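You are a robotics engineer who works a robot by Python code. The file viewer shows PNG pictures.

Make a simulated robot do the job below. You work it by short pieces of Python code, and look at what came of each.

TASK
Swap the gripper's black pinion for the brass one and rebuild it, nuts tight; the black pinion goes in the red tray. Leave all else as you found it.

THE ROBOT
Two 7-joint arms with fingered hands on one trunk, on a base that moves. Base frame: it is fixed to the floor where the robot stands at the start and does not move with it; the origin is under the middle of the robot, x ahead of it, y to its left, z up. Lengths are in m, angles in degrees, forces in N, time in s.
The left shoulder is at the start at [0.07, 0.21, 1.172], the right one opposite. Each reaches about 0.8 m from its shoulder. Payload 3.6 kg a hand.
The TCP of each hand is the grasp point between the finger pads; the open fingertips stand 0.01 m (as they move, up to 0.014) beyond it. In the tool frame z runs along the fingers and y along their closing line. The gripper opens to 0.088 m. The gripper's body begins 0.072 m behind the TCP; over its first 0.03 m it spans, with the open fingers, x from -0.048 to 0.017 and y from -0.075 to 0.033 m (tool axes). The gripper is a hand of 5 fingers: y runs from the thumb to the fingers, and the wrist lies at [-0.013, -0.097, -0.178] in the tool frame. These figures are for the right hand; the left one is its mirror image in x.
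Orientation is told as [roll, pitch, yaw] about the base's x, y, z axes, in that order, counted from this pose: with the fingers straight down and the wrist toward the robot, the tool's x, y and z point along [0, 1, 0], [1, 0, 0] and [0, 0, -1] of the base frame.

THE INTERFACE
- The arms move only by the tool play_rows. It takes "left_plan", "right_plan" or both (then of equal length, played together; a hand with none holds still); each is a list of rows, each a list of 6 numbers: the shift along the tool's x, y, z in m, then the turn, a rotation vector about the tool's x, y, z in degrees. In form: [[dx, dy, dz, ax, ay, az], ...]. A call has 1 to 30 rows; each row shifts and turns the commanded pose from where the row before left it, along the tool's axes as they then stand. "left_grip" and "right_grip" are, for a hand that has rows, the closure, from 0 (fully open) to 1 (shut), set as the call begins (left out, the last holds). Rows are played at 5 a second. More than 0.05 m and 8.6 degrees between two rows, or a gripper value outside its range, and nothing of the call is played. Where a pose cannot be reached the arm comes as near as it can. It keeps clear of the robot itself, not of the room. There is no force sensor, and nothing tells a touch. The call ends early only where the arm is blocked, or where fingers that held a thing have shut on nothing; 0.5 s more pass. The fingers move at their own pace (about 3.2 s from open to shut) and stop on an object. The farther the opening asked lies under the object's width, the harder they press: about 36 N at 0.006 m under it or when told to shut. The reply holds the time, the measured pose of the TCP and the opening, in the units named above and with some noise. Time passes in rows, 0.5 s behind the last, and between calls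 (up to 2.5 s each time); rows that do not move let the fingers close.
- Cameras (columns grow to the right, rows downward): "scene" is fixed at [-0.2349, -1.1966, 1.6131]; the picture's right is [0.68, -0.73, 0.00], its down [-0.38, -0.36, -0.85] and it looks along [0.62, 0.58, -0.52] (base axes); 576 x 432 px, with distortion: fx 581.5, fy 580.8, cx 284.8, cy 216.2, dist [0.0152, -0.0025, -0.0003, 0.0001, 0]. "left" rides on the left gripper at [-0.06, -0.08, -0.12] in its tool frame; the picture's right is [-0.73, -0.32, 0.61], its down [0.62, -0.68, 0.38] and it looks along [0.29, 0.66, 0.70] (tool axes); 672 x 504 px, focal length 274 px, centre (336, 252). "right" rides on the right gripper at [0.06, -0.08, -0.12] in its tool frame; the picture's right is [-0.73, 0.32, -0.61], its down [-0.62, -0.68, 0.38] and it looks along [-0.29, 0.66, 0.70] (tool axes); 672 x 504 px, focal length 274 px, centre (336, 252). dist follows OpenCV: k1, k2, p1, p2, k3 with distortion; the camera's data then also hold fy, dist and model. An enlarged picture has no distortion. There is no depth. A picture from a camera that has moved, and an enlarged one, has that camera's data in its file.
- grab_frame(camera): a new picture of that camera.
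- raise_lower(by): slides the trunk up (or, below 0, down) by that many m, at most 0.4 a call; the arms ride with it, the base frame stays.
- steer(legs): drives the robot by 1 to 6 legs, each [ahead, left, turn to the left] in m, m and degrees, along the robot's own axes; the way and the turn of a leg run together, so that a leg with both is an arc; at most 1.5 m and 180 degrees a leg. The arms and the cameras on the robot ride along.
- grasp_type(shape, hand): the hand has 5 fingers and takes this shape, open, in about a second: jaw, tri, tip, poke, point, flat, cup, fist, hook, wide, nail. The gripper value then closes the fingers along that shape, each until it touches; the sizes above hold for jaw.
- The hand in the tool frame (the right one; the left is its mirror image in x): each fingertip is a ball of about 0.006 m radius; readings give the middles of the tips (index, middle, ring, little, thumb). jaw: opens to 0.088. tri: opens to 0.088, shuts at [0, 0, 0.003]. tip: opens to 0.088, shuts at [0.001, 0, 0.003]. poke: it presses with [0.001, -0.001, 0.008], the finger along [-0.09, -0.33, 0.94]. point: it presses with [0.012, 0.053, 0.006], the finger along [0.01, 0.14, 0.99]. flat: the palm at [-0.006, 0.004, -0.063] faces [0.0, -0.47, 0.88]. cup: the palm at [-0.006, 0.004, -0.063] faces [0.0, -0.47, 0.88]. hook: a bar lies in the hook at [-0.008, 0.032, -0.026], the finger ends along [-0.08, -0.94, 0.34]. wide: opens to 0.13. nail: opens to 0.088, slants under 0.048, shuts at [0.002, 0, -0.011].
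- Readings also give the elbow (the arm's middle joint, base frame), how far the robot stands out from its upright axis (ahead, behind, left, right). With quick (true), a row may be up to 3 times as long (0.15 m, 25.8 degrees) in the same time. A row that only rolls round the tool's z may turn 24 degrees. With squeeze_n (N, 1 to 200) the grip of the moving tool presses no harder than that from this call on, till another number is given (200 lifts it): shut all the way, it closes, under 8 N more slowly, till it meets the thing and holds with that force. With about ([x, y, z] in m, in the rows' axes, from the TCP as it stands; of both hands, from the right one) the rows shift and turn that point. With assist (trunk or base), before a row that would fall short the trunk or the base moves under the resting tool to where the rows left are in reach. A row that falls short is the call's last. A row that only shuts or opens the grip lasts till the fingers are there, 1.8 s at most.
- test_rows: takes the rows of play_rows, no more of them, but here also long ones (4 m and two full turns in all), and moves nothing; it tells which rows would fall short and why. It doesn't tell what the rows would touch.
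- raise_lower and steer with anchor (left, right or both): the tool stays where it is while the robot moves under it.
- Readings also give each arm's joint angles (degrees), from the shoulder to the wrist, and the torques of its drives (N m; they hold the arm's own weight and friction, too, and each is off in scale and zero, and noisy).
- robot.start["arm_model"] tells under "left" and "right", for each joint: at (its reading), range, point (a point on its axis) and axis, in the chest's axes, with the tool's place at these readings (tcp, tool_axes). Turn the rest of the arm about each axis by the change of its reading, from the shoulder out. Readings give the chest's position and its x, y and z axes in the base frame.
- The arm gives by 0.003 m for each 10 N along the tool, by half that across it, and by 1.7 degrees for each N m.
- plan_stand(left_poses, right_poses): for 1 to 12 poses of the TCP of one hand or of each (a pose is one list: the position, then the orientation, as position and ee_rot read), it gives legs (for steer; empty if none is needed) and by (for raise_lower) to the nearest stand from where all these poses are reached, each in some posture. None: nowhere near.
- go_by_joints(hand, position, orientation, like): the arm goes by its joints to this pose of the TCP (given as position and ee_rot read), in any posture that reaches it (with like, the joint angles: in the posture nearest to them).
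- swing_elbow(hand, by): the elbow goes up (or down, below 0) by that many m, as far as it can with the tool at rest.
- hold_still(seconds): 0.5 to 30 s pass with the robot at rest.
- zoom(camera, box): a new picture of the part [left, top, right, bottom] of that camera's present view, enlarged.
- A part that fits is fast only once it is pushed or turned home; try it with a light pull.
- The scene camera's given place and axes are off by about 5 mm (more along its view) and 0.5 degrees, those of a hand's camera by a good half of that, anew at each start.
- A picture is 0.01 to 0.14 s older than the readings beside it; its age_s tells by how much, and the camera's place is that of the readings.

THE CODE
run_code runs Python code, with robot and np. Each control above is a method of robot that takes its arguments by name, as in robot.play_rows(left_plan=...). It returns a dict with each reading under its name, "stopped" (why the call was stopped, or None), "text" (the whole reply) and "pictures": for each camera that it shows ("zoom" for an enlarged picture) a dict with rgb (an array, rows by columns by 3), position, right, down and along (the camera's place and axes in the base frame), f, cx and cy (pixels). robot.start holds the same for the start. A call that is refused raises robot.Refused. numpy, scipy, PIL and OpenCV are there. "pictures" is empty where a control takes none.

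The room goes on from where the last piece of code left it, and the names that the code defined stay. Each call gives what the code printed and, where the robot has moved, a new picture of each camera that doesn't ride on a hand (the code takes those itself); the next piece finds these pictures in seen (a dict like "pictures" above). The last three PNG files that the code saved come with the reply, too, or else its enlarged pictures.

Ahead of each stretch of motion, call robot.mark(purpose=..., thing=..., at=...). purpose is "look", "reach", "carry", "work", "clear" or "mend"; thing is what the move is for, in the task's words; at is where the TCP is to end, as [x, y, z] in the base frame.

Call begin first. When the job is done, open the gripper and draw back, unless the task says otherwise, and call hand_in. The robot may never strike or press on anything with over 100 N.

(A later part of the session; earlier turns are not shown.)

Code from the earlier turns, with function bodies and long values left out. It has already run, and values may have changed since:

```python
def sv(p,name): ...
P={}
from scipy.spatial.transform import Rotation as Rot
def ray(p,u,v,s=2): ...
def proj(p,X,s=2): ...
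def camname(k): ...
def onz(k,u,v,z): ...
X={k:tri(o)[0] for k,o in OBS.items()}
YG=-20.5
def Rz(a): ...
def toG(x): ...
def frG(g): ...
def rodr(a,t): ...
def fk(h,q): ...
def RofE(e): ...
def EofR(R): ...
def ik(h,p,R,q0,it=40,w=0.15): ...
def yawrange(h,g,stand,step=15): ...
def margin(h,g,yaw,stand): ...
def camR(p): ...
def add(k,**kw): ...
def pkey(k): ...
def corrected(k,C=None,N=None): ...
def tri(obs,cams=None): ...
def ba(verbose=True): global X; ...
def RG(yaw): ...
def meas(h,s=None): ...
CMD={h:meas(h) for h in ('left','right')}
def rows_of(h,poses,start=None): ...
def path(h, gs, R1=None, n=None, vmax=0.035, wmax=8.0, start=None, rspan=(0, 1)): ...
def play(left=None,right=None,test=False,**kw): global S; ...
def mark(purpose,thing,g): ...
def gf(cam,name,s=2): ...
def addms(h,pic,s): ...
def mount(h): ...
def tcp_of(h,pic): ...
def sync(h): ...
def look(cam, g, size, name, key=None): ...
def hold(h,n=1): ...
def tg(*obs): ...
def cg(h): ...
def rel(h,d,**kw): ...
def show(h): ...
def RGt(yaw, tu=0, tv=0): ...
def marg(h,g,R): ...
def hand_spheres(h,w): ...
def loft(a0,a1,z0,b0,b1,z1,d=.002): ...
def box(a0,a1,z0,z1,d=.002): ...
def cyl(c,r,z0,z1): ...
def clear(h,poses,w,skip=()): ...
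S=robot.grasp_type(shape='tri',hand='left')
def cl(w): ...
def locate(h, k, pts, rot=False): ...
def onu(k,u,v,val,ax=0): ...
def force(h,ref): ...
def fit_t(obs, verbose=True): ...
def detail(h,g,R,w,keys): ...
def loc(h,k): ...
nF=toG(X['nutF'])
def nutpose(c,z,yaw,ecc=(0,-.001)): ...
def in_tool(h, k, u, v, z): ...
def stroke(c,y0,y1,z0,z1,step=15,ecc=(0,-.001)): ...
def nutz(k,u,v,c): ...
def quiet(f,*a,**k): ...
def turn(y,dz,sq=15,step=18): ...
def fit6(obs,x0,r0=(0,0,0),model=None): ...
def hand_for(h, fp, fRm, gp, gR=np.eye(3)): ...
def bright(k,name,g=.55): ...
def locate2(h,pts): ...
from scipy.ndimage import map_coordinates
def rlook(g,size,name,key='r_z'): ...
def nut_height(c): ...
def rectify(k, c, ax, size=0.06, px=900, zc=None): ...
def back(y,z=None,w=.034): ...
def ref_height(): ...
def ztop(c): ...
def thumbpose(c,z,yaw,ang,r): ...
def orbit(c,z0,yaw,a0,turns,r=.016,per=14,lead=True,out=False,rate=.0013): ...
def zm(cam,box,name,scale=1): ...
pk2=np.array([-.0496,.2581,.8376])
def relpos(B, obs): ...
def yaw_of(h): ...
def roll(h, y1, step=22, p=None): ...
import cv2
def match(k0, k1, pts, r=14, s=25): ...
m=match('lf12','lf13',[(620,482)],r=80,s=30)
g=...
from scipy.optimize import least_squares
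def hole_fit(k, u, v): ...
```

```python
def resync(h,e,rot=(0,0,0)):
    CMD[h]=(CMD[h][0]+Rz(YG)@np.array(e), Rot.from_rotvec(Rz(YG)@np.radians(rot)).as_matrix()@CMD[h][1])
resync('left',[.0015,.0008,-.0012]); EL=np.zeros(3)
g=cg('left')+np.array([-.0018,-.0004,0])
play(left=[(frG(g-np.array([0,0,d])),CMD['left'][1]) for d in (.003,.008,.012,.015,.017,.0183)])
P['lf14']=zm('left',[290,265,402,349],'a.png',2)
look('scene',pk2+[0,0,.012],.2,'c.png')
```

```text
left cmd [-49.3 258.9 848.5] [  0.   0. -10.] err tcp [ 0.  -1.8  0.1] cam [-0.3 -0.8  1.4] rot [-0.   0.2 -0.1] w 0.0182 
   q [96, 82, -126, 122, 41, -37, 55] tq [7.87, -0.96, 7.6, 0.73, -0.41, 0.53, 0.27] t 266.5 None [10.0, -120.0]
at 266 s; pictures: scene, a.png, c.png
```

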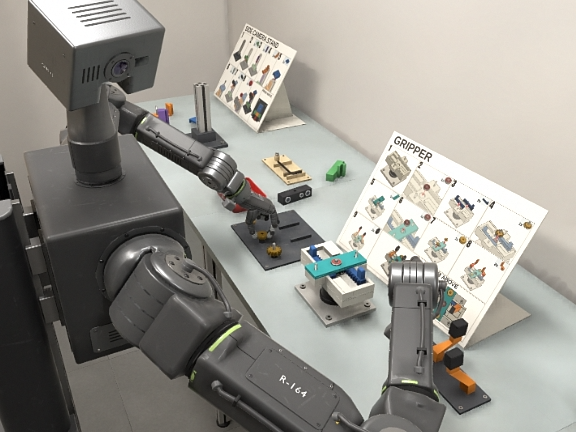

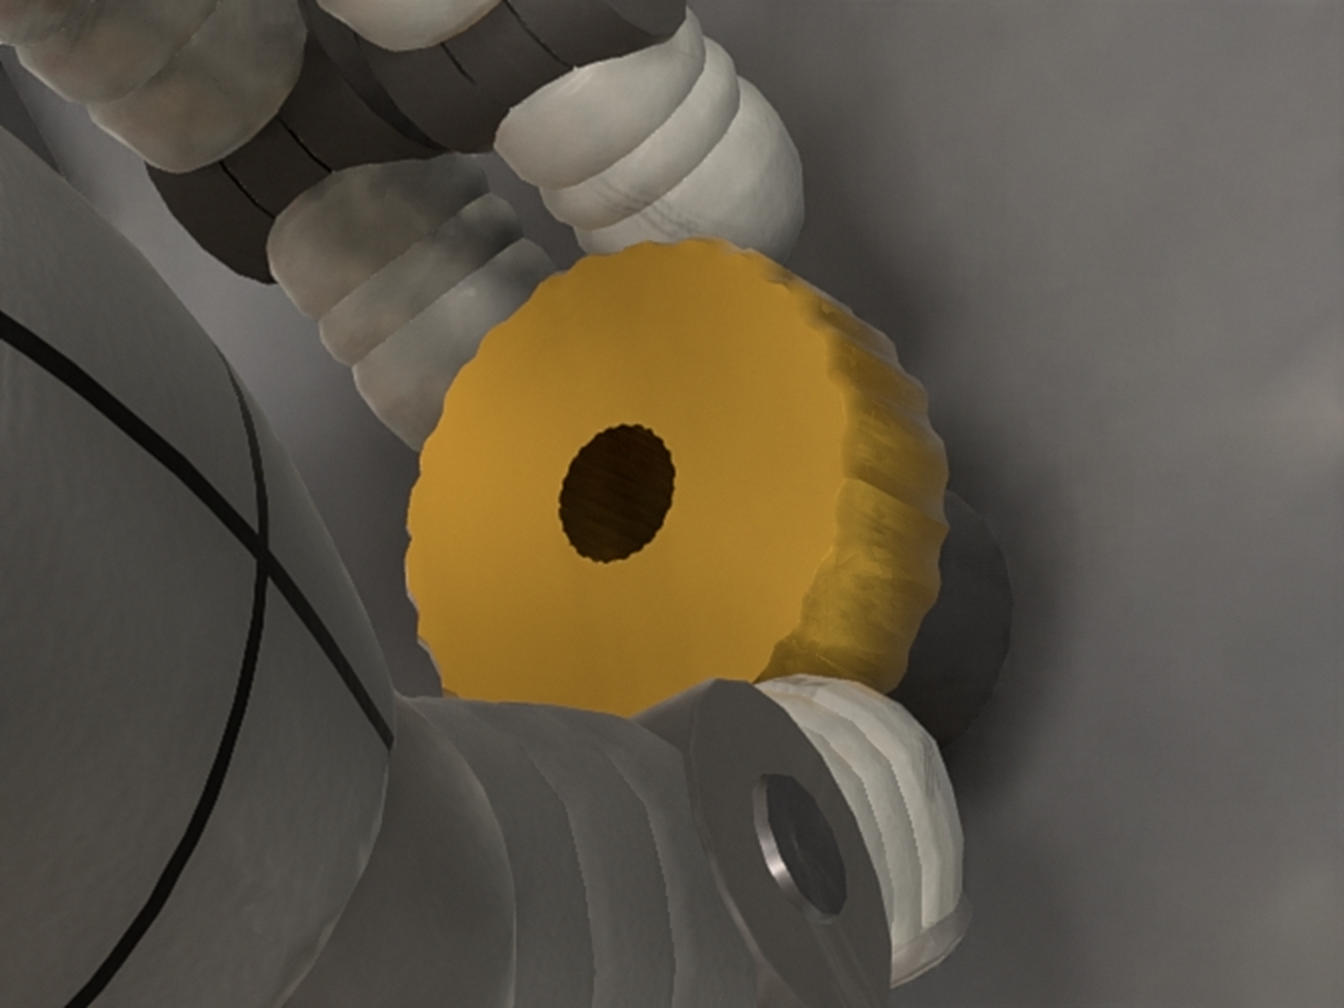

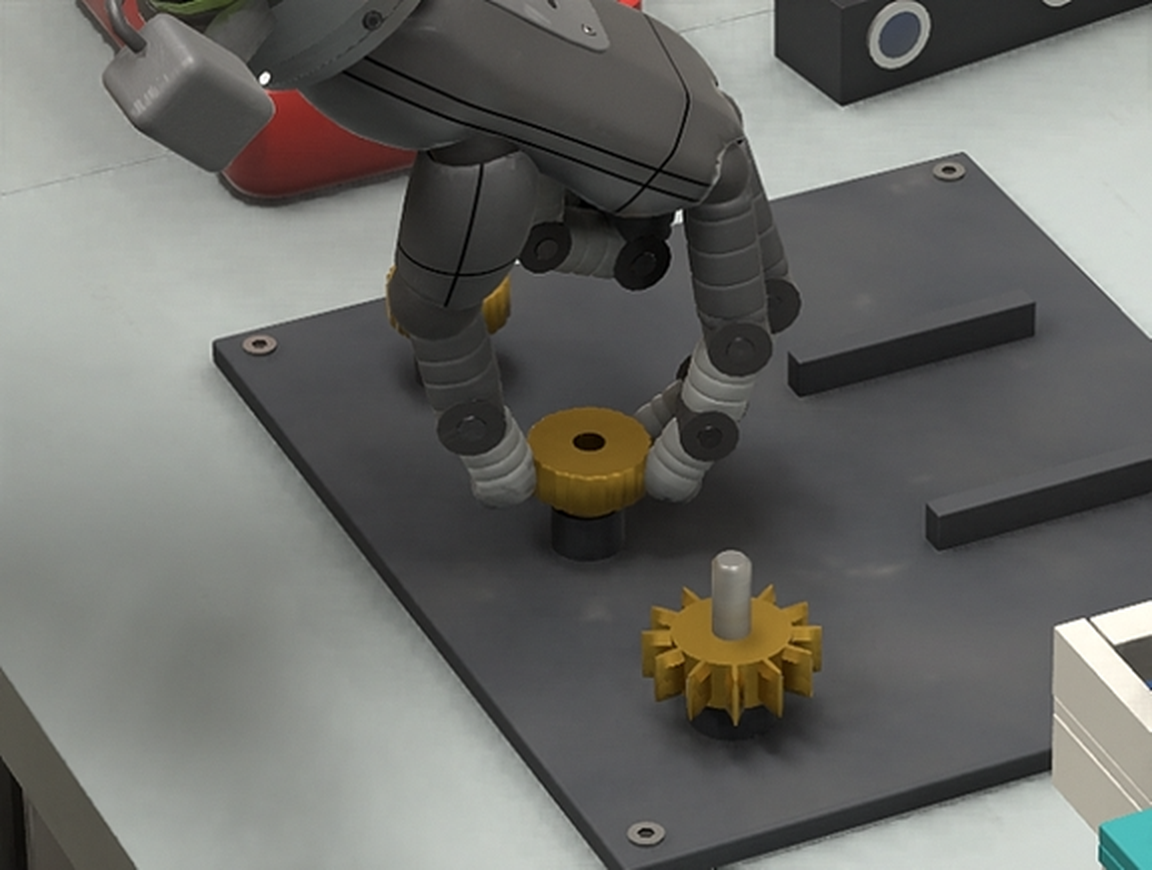

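```python
PEG2_CMD=cg('left').copy()
im=P['l35']['rgb']; from PIL import Image
Image.fromarray(im[140:380,310:600]).resize((290*4,240*4),Image.BICUBIC).save('a.png')
gC=np.array([.001,-.0015,.9152])
for g in (gC,gC+[0,0,.04],gC+[0,-.15,.05]): print(marg('right',g,RG(90)))
for w in (.042,.056):
    for sk in (('nutN','nutF','fL','fR','cover','house'),):
        clear('right',[(frG(gC),RG(90))],w,skip=sk); clear('left',[(frG(gC),RG(-90))],w,skip=sk)
pr=path('right',[[.04,-.16,.99],[.001,-.03,.985],gC+[0,0,.022]],RG(90),vmax=.03,rspan=(0,.8)); print(len(pr))
clear('right',pr,.056,skip=('nutN','nutF'))
play(right=pr,test=True)
```

```text
(30, [82, 21, -93, 88, 100, -51, -30])
(28, [87, 21, -92, 89, 104, -53, -28])
(23, [88, 45, -93, 99, 113, -57, -44])
8:tenons/index1
6:tenons/middle1
4:tenons/index1
4:tenons/middle1
10
55:fL/thumb0 69:fL/thumb0 66:tenons/index0 53:tenons/index0 46:tenons/index0 46:tenons/index0 42:tenons/thumb0 27:tenons/thumb0 17:tenons/thumb0 11:tenons/index0
10 every row is in reach
right fingertips at the last pose, as now bent (base frame): [[0.545, -0.594, 0.933], [0.559, -0.599, 0.932], [0.562, -0.63, 0.983], [0.571, -0.634, 0.988], [0.537, -0.638, 0.933]]
at 266 s; pictures: scene, a.png
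```

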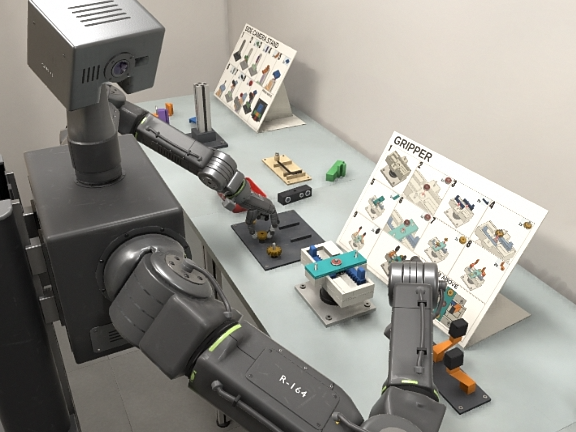

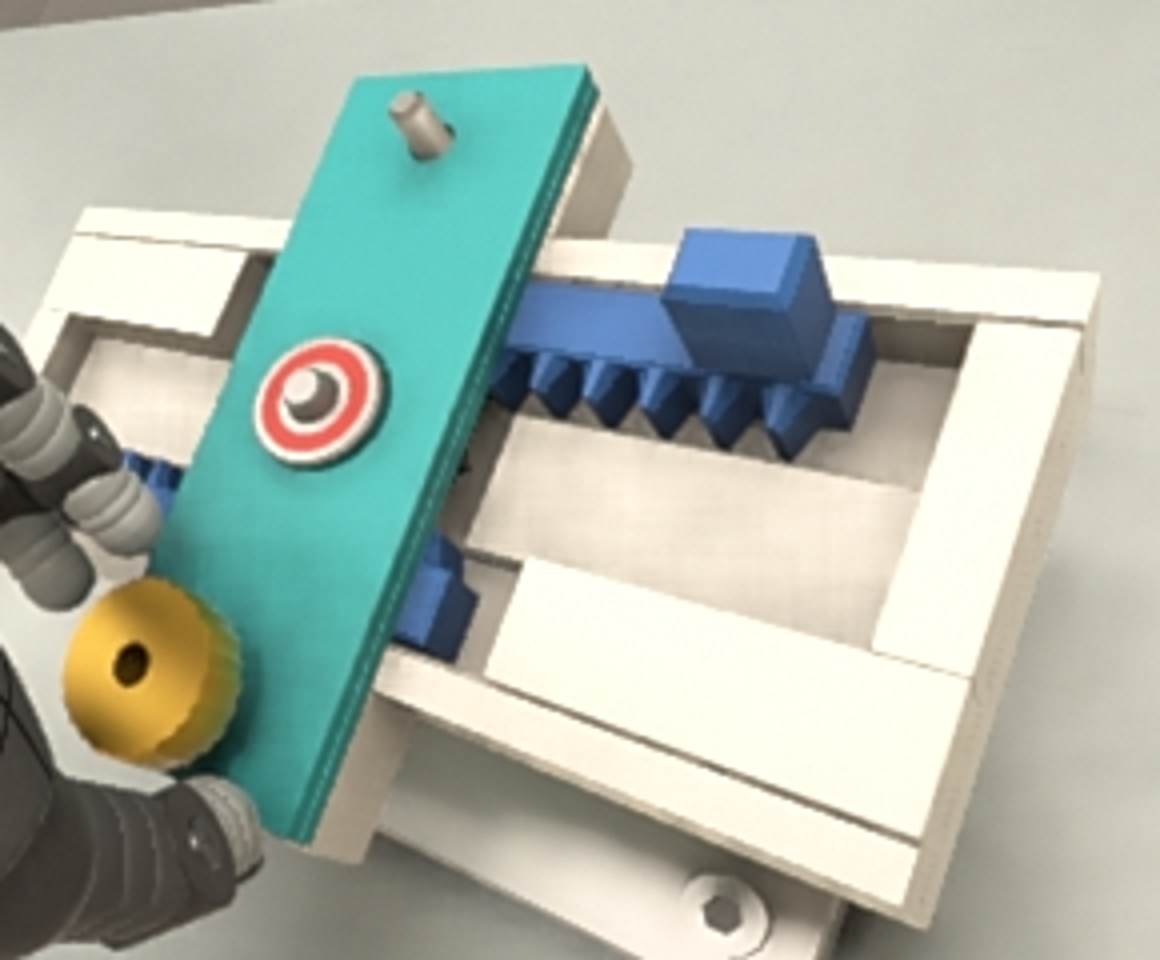

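```python
print([np.round(onu('l35',620+u/2,280+v/2,z,2)*1000,1).tolist() for u,v,z in ((778,425,.9075),(712,415,.9075),(650,407,.9075),(525,557,.909),(215,335,.909),(432,655,.9085),(790,460,.898))])
g=cg('left'); mark('clear','far nut',g+[0,0,.05])
play(left=hold('left',1),left_grip=cl(.038))
P['lf15']=zm('left',[290,265,402,349],'a.png',2)
m=match('lf14','lf15',[(617,493)],r=80,s=60); print(m); s=hole_fit('lf15',*m[0][:2])
assert np.abs(np.degrees(s[2:4])).max()<4
LW=np.array([-.02,.15,.96])
pl=path('left',[g+[0,0,.02],g+[0,0,.07],LW],RG(-50),n=11,rspan=(.15,1))
pr=path('right',[[.04,-.16,.99],[.001,-.03,.985],gC+[0,0,.02]],RG(90),n=11,rspan=(0,.8))
mark('reach','cover',gC)
play(left=pl,right=pr,right_grip=cl(.056),left_grip=cl(.024))
P['r40']=gf('right','a.png'); P['l40']=gf('left','b.png'); look('scene',np.array([-.02,.12,.88]),.45,'c.png')
```

```text
[[-13.0, 57.3, 907.5], [-12.8, 49.5, 907.5], [-12.5, 41.8, 907.5], [12.8, 33.8, 909.0], [-11.6, -35.5, 909.0], [29.8, 26.4, 908.5], [-12.1, 57.5, 898.0]]
left cmd [-49.3 258.9 848.5] [  0.   0. -10.] err tcp [-0.2 -1.9  0.1] cam [-0.4 -0.9  1.3] rot [-0.   0.2 -0.1] w 0.0359 
   q [96, 82, -126, 122, 41, -37, 55] tq [8.42, -0.92, 7.78, 0.37, -0.31, 0.34, 0.25] t 267.9 None [10.0, -120.0]
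[(613.0, 507.5, 0.99)]
lf15 centre [-0.49 -0.83] axis lean [-0.1  0.4] r 3.24 px [613.2 507.6]
left cmd [-20. 150. 960.] [  0.   0. -50.] err tcp [1.  0.4 0.1] cam [ 0.5 -1.1  1.4] rot [ 0.  -0.  -0.1] w 0.0237 
   q [106, 70, -114, 119, 92, -42, -4] tq [12.09, -1.57, 8.49, -1.14, -0.12, 0.6, 0.23] t 271.4 None [100.0, -150.0]
right cmd [  1.   -1.5 935.2] [ 0.  0. 90.] err tcp [ 0.2  1.3 -0.7] cam [ 0.3  0.3 -0.2] rot [-0.3  0.1  0.3] w 0.0576 
   q [69, 18, -72, 88, 86, -67, -28] tq [14.04, -0.14, 5.47, 1.51, 0.31, 0.33, -0.06] t 271.4 None [150.0, -50.0]
at 271 s; pictures: scene, a.png, b.png, c.png
```

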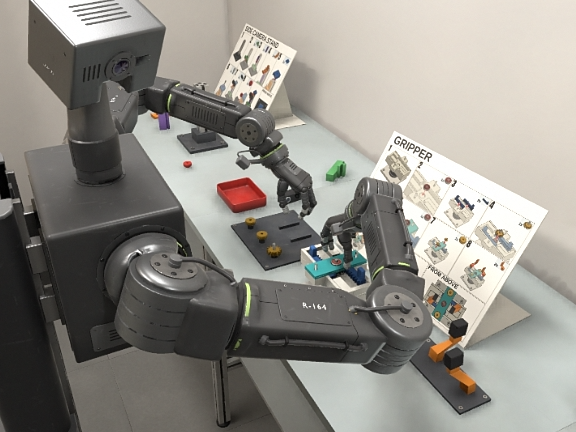

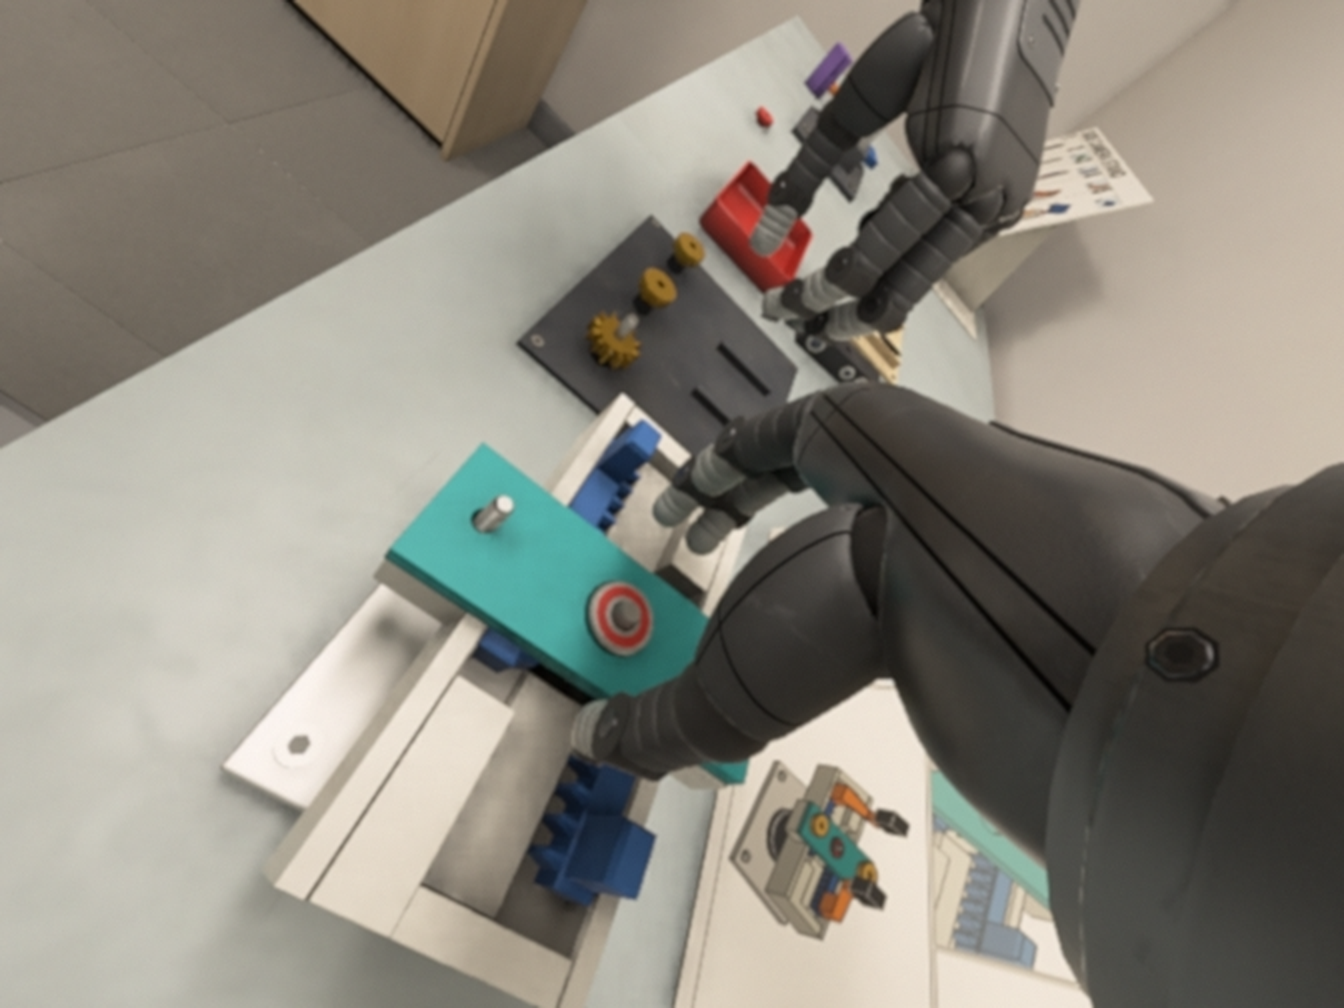

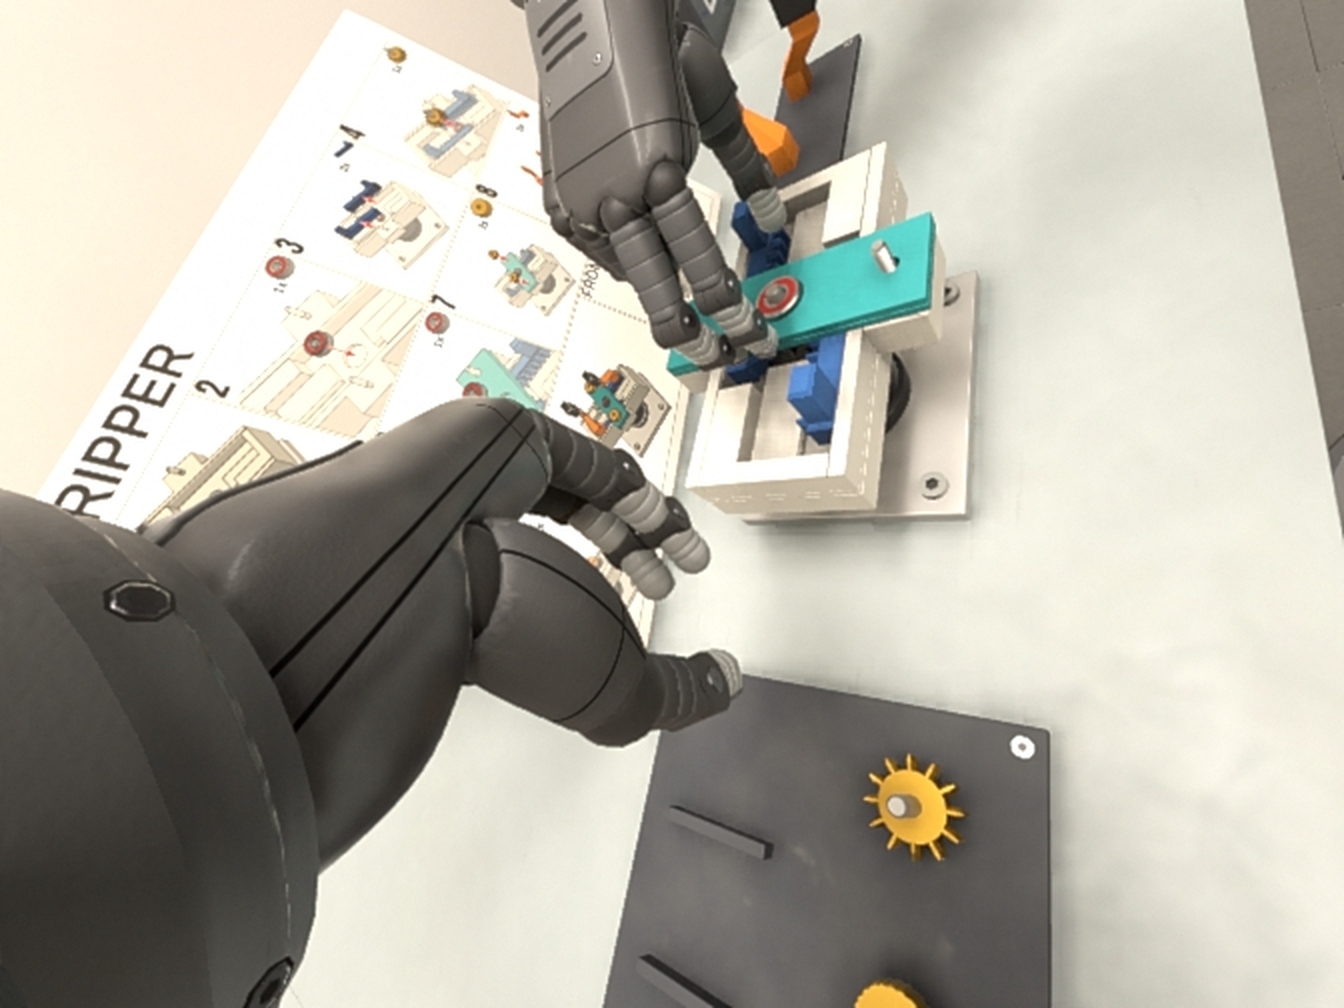

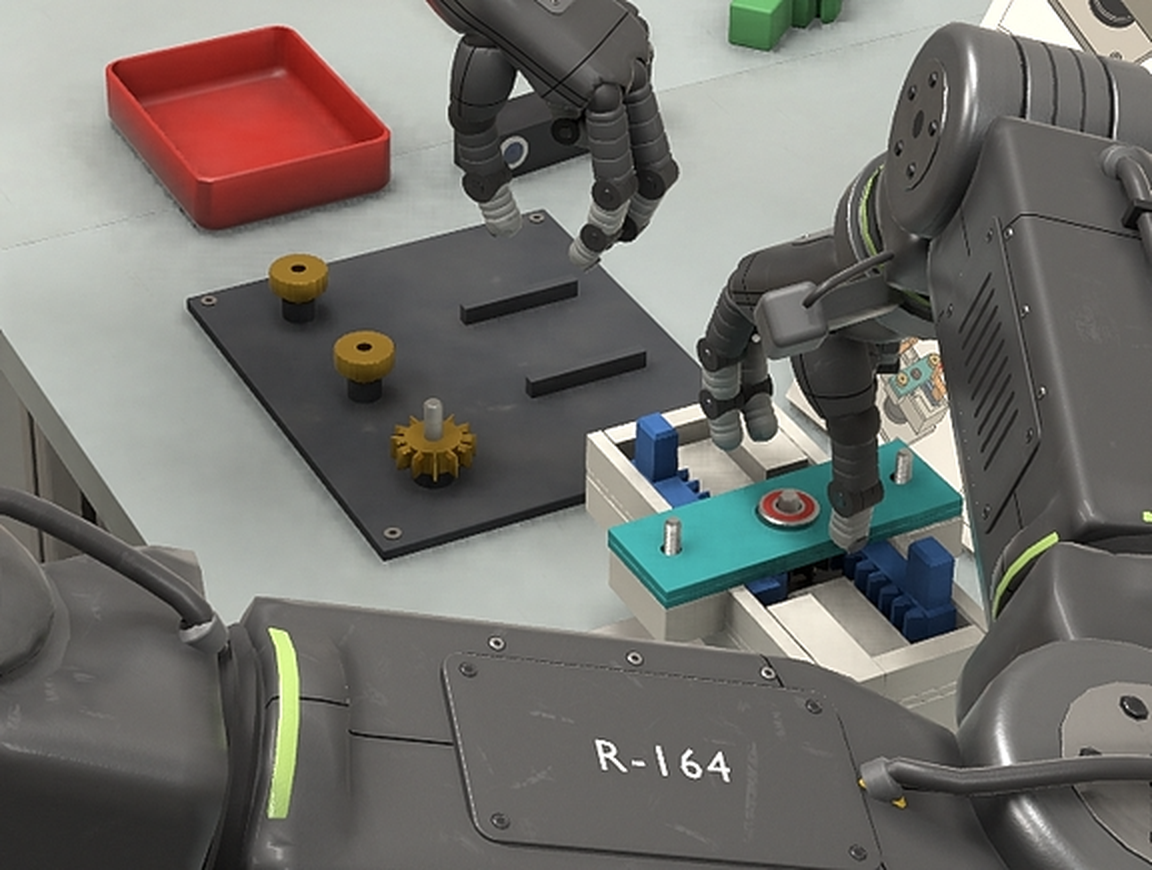

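```python
X['studN']=frG([-.0477,-.0015,.9287]); X['studF']=frG([.0482,-.0017,.9287])
eR=locate('right','r40',[(X['h_nl'],622,394),(X['h_nr'],274,881),(X['b_nr'],298,744),(X['mat_nr'],537,341),(X['studN'],505,504),(X['shaft'],628,612)])
eL=locate('left','l40',[(X['h_nl'],862,476),(X['h_nr'],885,143),(X['h_fl'],690,485),(X['b_nl'],933,484),(X['mat_nr'],1022,746),(X['bp_top'],897,805)])
print(S['right_fingertips'],S['left_fingertips'])
print([np.round(onu('r40',u,v,.9165,2)*1000,1).tolist() for u,v in ((484,444),(392,551),(600,531),(700,610),(500,620),(600,688))])
tg(('r40',484,444),('l40',925,303)); tg(('r40',392,551),('l40',931,212))
look('left',np.array([0,0,.92]),.11,'a.png','l41'); look('right',np.array([-.01,0,.915]),.11,'b.png','r41'); look('left',np.array([-.0496,.1902,.845]),.06,'c.png','l42')
```

```text
seen err [ 1.  -0.6  0.9] res [0.27 0.39 0.44 0.06 0.47 0.66]
seen err [2.  0.2 3.3] res [5.09 1.76 1.25 0.92 1.11 1.34]
[[0.0078, 0.0336, 0.0028], [-0.0069, 0.0341, 0.004], [-0.0209, -0.0066, -0.0465], [-0.0311, -0.0068, -0.0515], [-0.0002, -0.0352, 0.0032]] [[-0.0081, 0.0189, 0.004], [0.0064, 0.0184, 0.0031], [0.0211, -0.0046, -0.0465], [0.0301, -0.0072, -0.0524], [0.0002, -0.0195, 0.0024]]
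[[-61.7, 18.3, 916.5], [-60.8, -23.6, 916.5], [-18.0, 19.9, 916.5], [26.5, 20.2, 916.5], [-29.3, -22.4, 916.5], [4.8, -22.2, 916.5]]
[-61.3  19.1 915.6] [0.44 0.44]
[-60.7 -23.8 917. ] [0.03 0.03]
at 271 s; pictures: a.png, b.png, c.png
```

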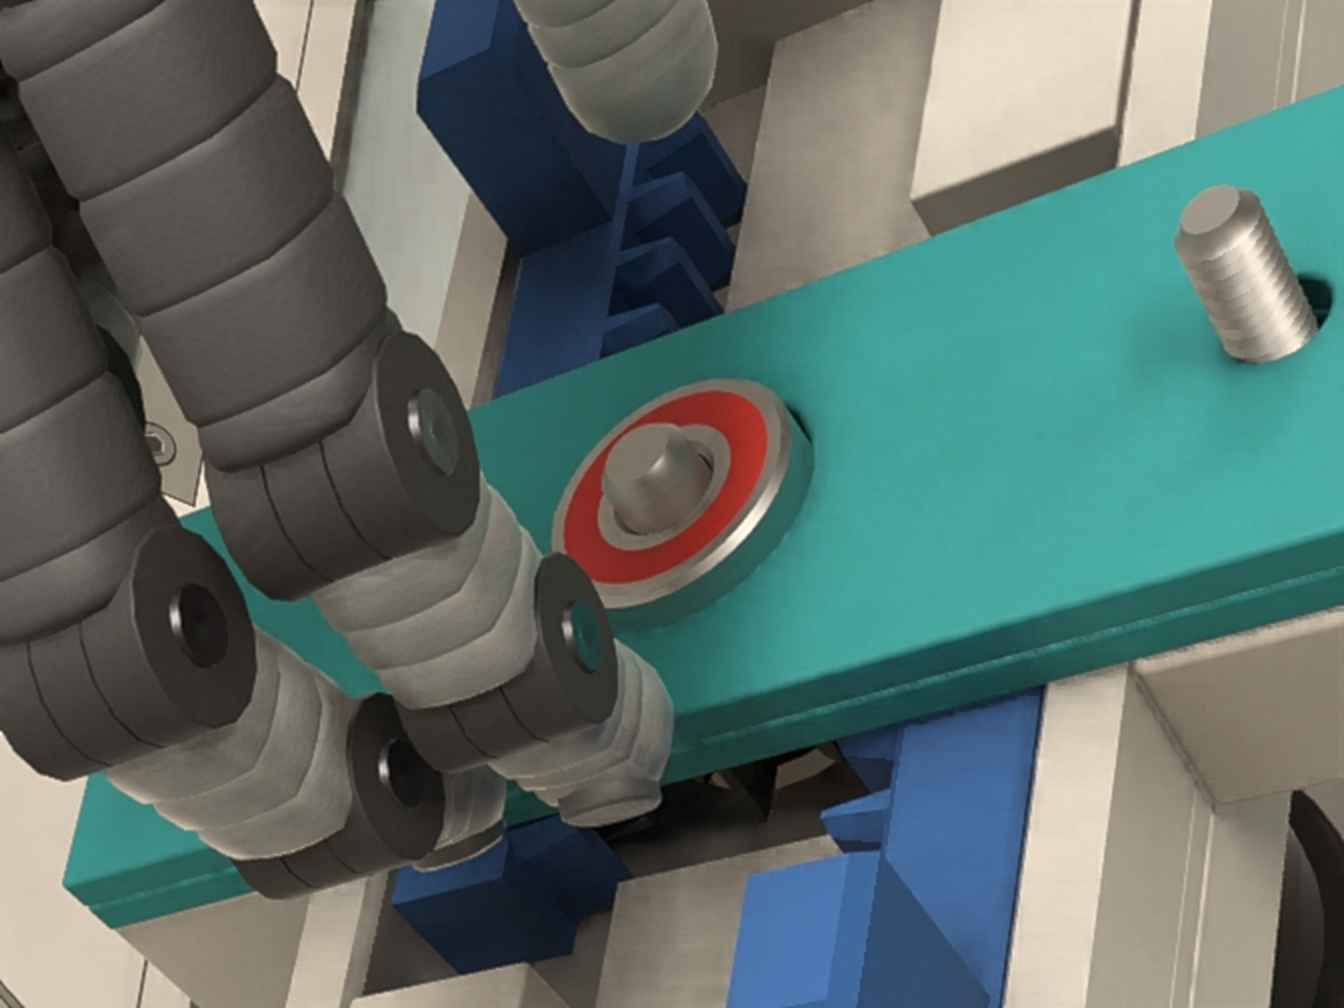

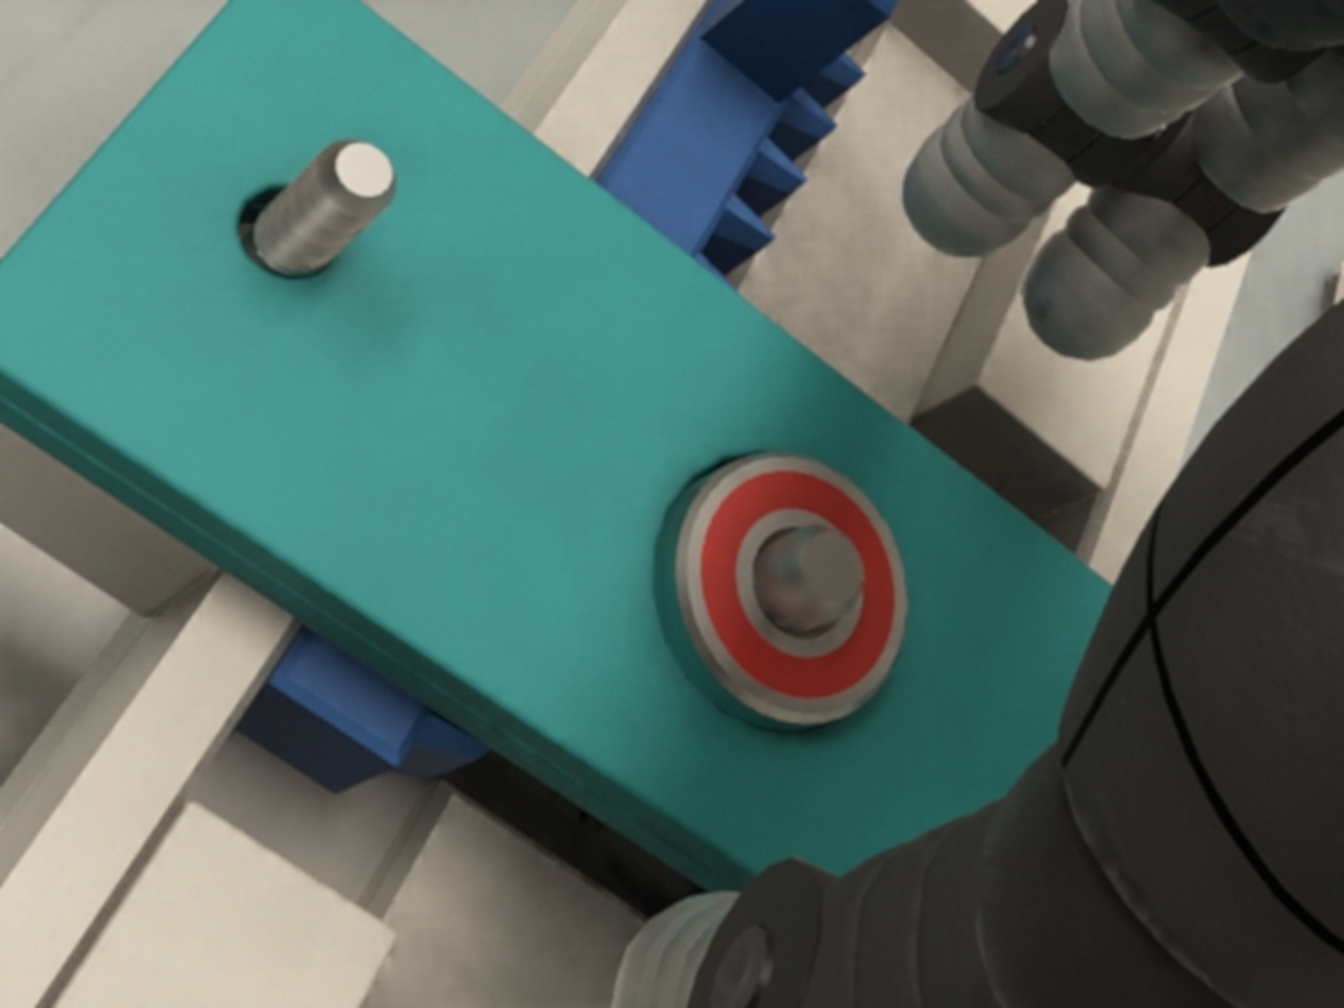

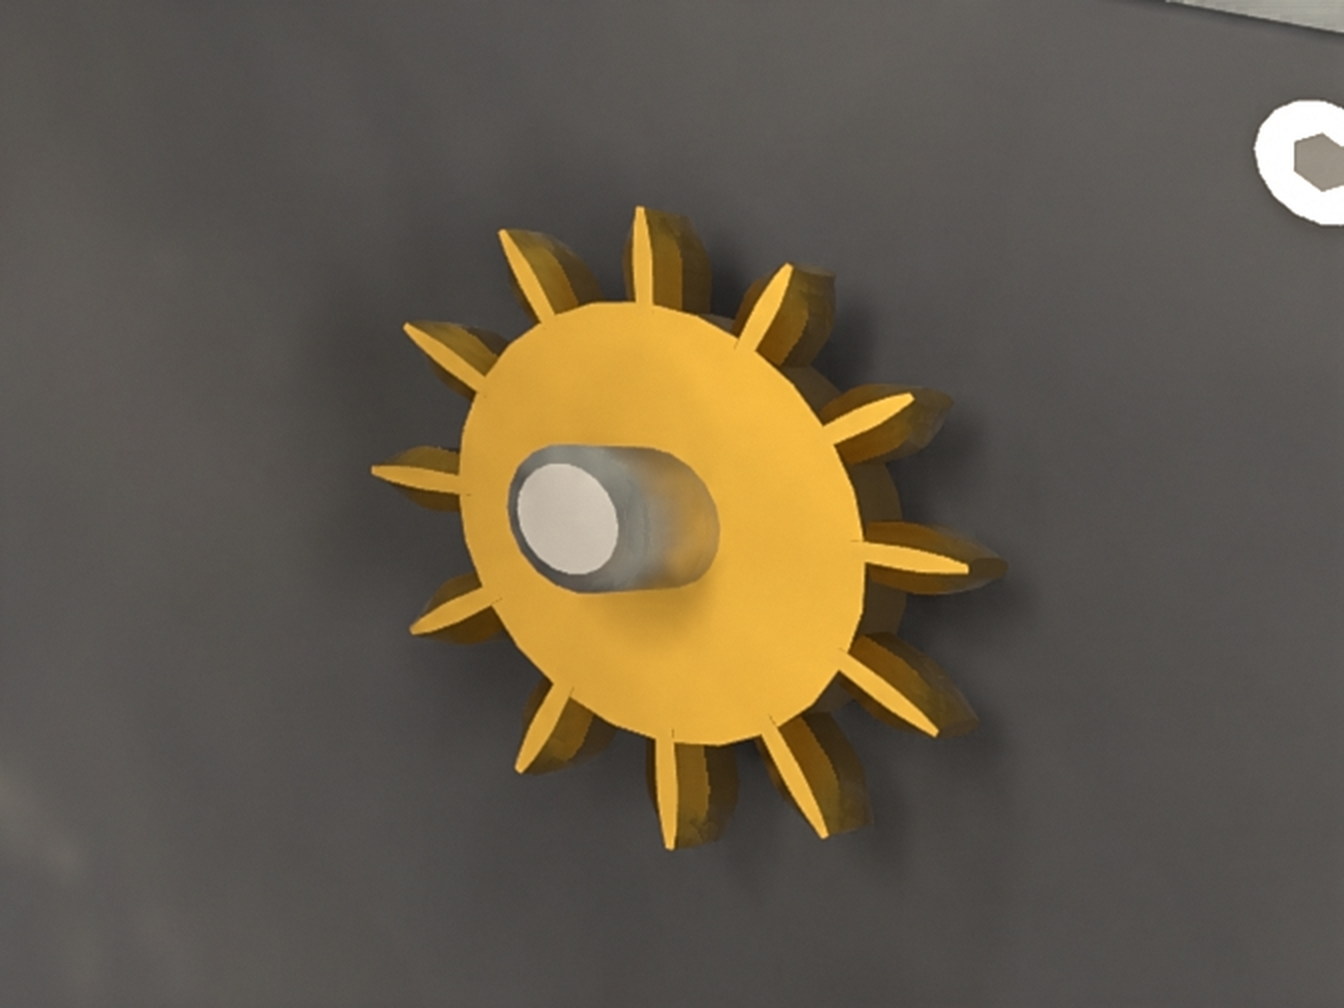

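```python
eL=locate('left','l40',[(X['h_nr'],885,143),(X['h_fl'],690,485),(X['b_nl'],933,484),(X['mat_nr'],1022,746),(X['bp_top'],897,805),(X['studN'],878,244)])
print(proj(corrected('l40'),X['h_nl']))
resync('right',eR)
gC=np.array([.0007,-.0007,.9165])
play(right=path('right',[gC+[0,0,.012],gC],n=5),right_grip=cl(.052))
look('left',np.array([0,0,.915]),.11,'a.png','l43'); look('right',np.array([-.0,0,.915]),.11,'b.png','r42'); look('scene',np.array([0,0,.915]),.15,'c.png')
```

```text
seen err [1.2 0.3 2.4] res [0.76 1.6  0.28 0.43 0.48 0.59]
[844.4375 472.4003]
right cmd [  0.7  -0.7 916.5] [ 0.  0. 90.] err tcp [-1.1  1.4 -1.1] cam [-1.9 -0.4 -1.3] rot [-0.3  0.1  0.3] w 0.0519 
   q [67, 18, -73, 88, 84, -65, -28] tq [14.03, -0.97, 5.2, 1.34, 0.24, 0.43, -0.03] t 272.8 None [150.0, -50.0]
at 273 s; pictures: scene, a.png, b.png, c.png
```

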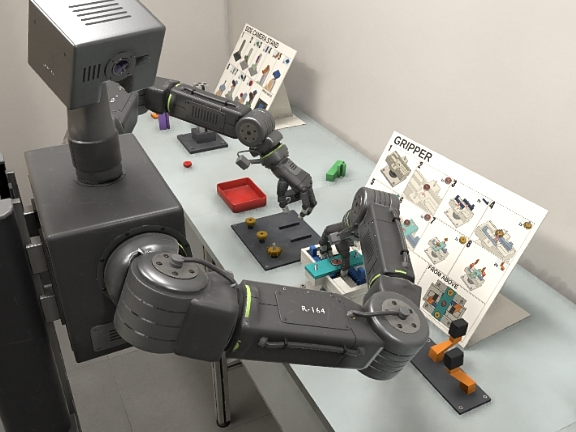

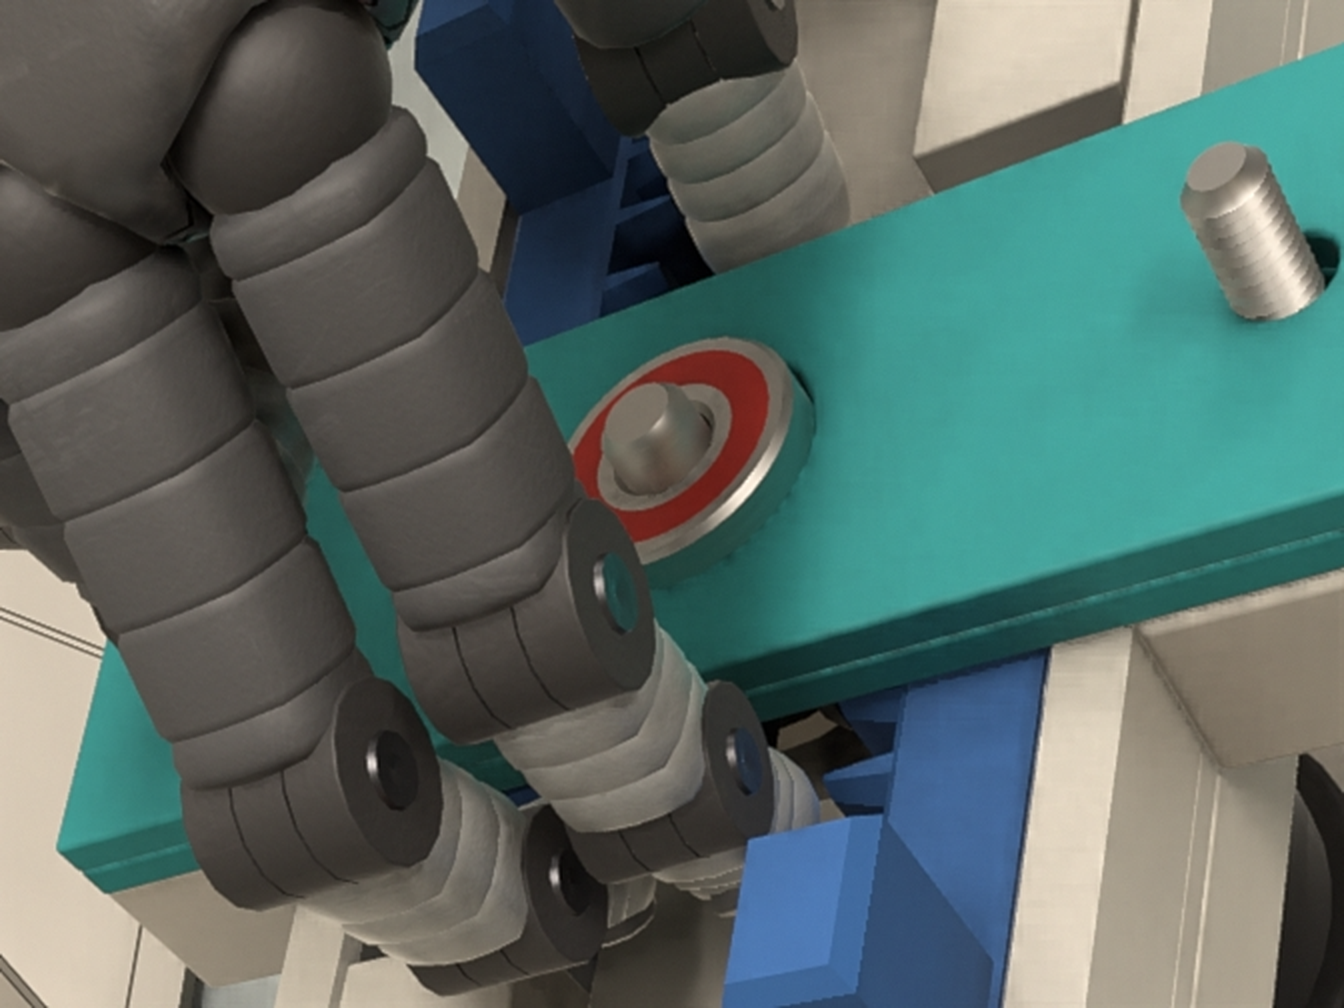

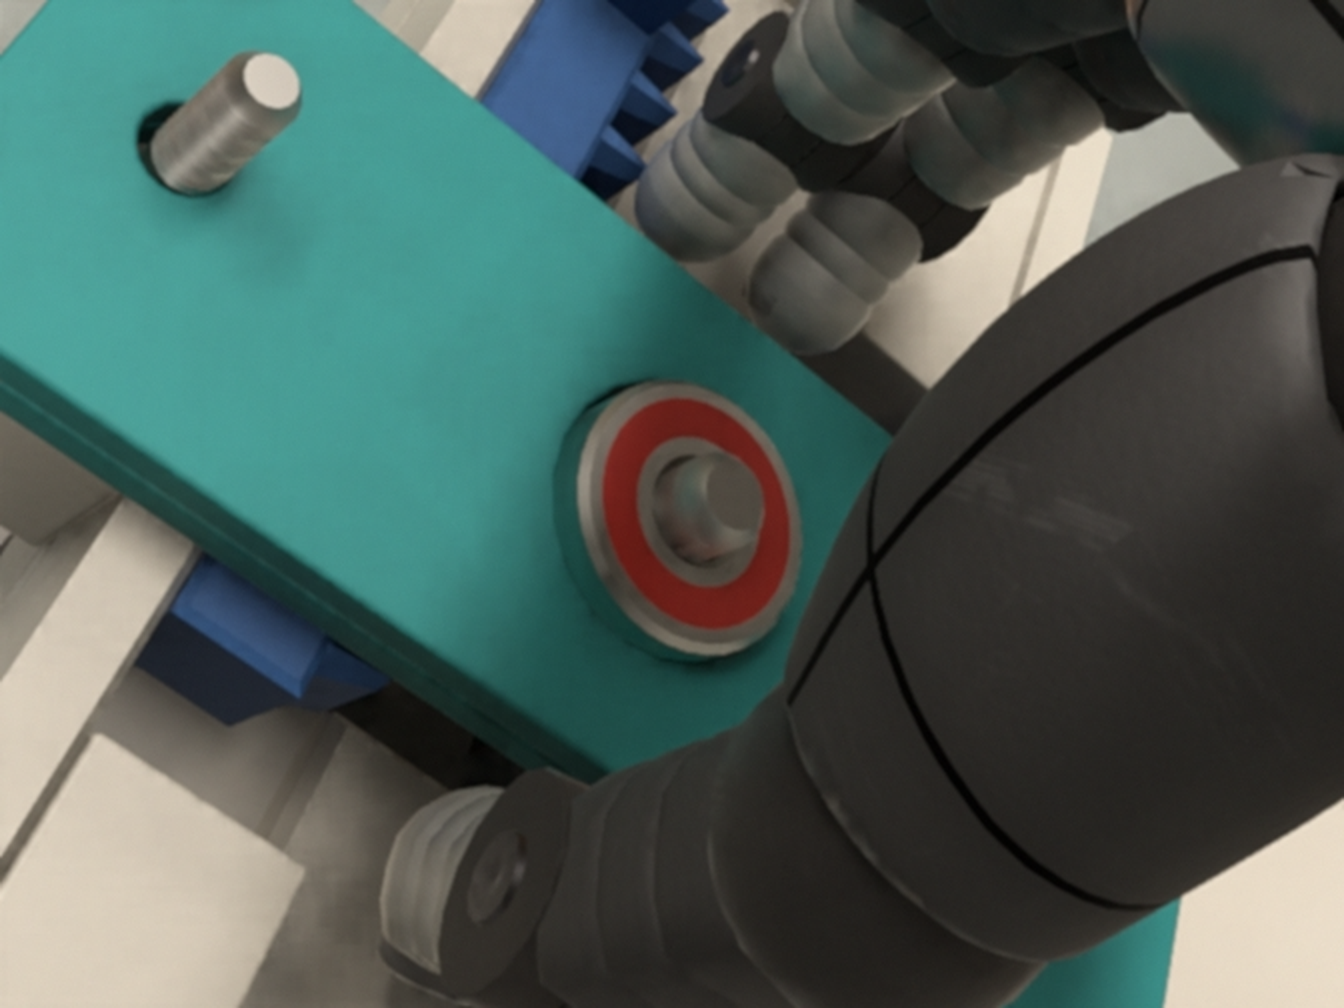

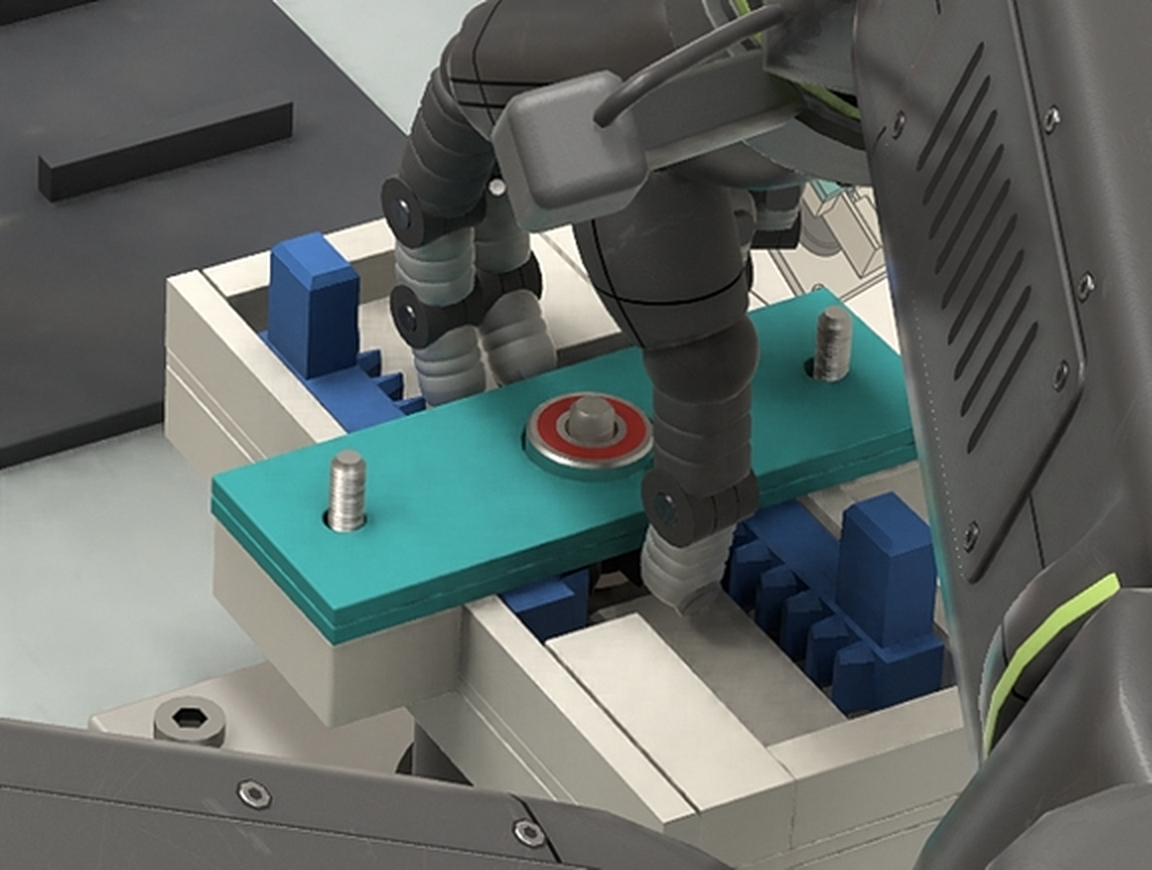

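```python
P['r43']=gf('right','a.png')
def auto_locate(h,k0,k1,L,r=12,s=12):
    # L: [(name,u,v)] in picture k0; predicts each in k1 and refines by matching
    a=cv2.resize(P[k0]['rgb'],None,fx=4,fy=4,interpolation=cv2.INTER_CUBIC); b=cv2.resize(P[k1]['rgb'],None,fx=4,fy=4,interpolation=cv2.INTER_CUBIC); out=[]
    for n,u,v in L:
        pu,pv=proj(corrected(k1),X[n]); x,y=int(round(2*u)),int(round(2*v)); R=2*r; Q=2*(r+s); X1,Y1=int(2*pu),int(2*pv)
        if min(X1,Y1)<Q or X1>b.shape[1]-Q or Y1>b.shape[0]-Q: continue
        m=cv2.matchTemplate(b[Y1-Q:Y1+Q,X1-Q:X1+Q],a[y-R:y+R,x-R:x+R],cv2.TM_CCOEFF_NORMED); _,sc,_,(i,j)=cv2.minMaxLoc(m)
        if sc>.85: out.append((n,(X1-Q+i+R)/2,(Y1-Q+j+R)/2))
    print(out); return locate(h,k1,[(X[n],u,v) for n,u,v in out])
LR40=[('h_nl',622,394),('h_nr',274,881),('b_nr',298,744),('mat_nr',537,341),('studN',505,504),('shaft',628,612)]
e=auto_locate('right','r40','r43',LR40)
print(S['right_fingertips'])
```

```text
[('h_nl', 655.0, 371.5), ('h_nr', 291.5, 911.5), ('b_nr', 310.5, 748.0), ('mat_nr', 555.0, 323.0), ('studN', 543.0, 482.0), ('shaft', 671.0, 601.0)]
seen err [-0.8 -0.  -0.6] res [0.56 0.07 0.46 0.32 0.66 1.42]
[[0.0068, 0.0304, 0.0034], [-0.0069, 0.0307, 0.0031], [-0.0212, -0.0057, -0.0464], [-0.0311, -0.0068, -0.0515], [0.0, -0.0323, 0.0037]]
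at 273 s; pictures: a.png
```

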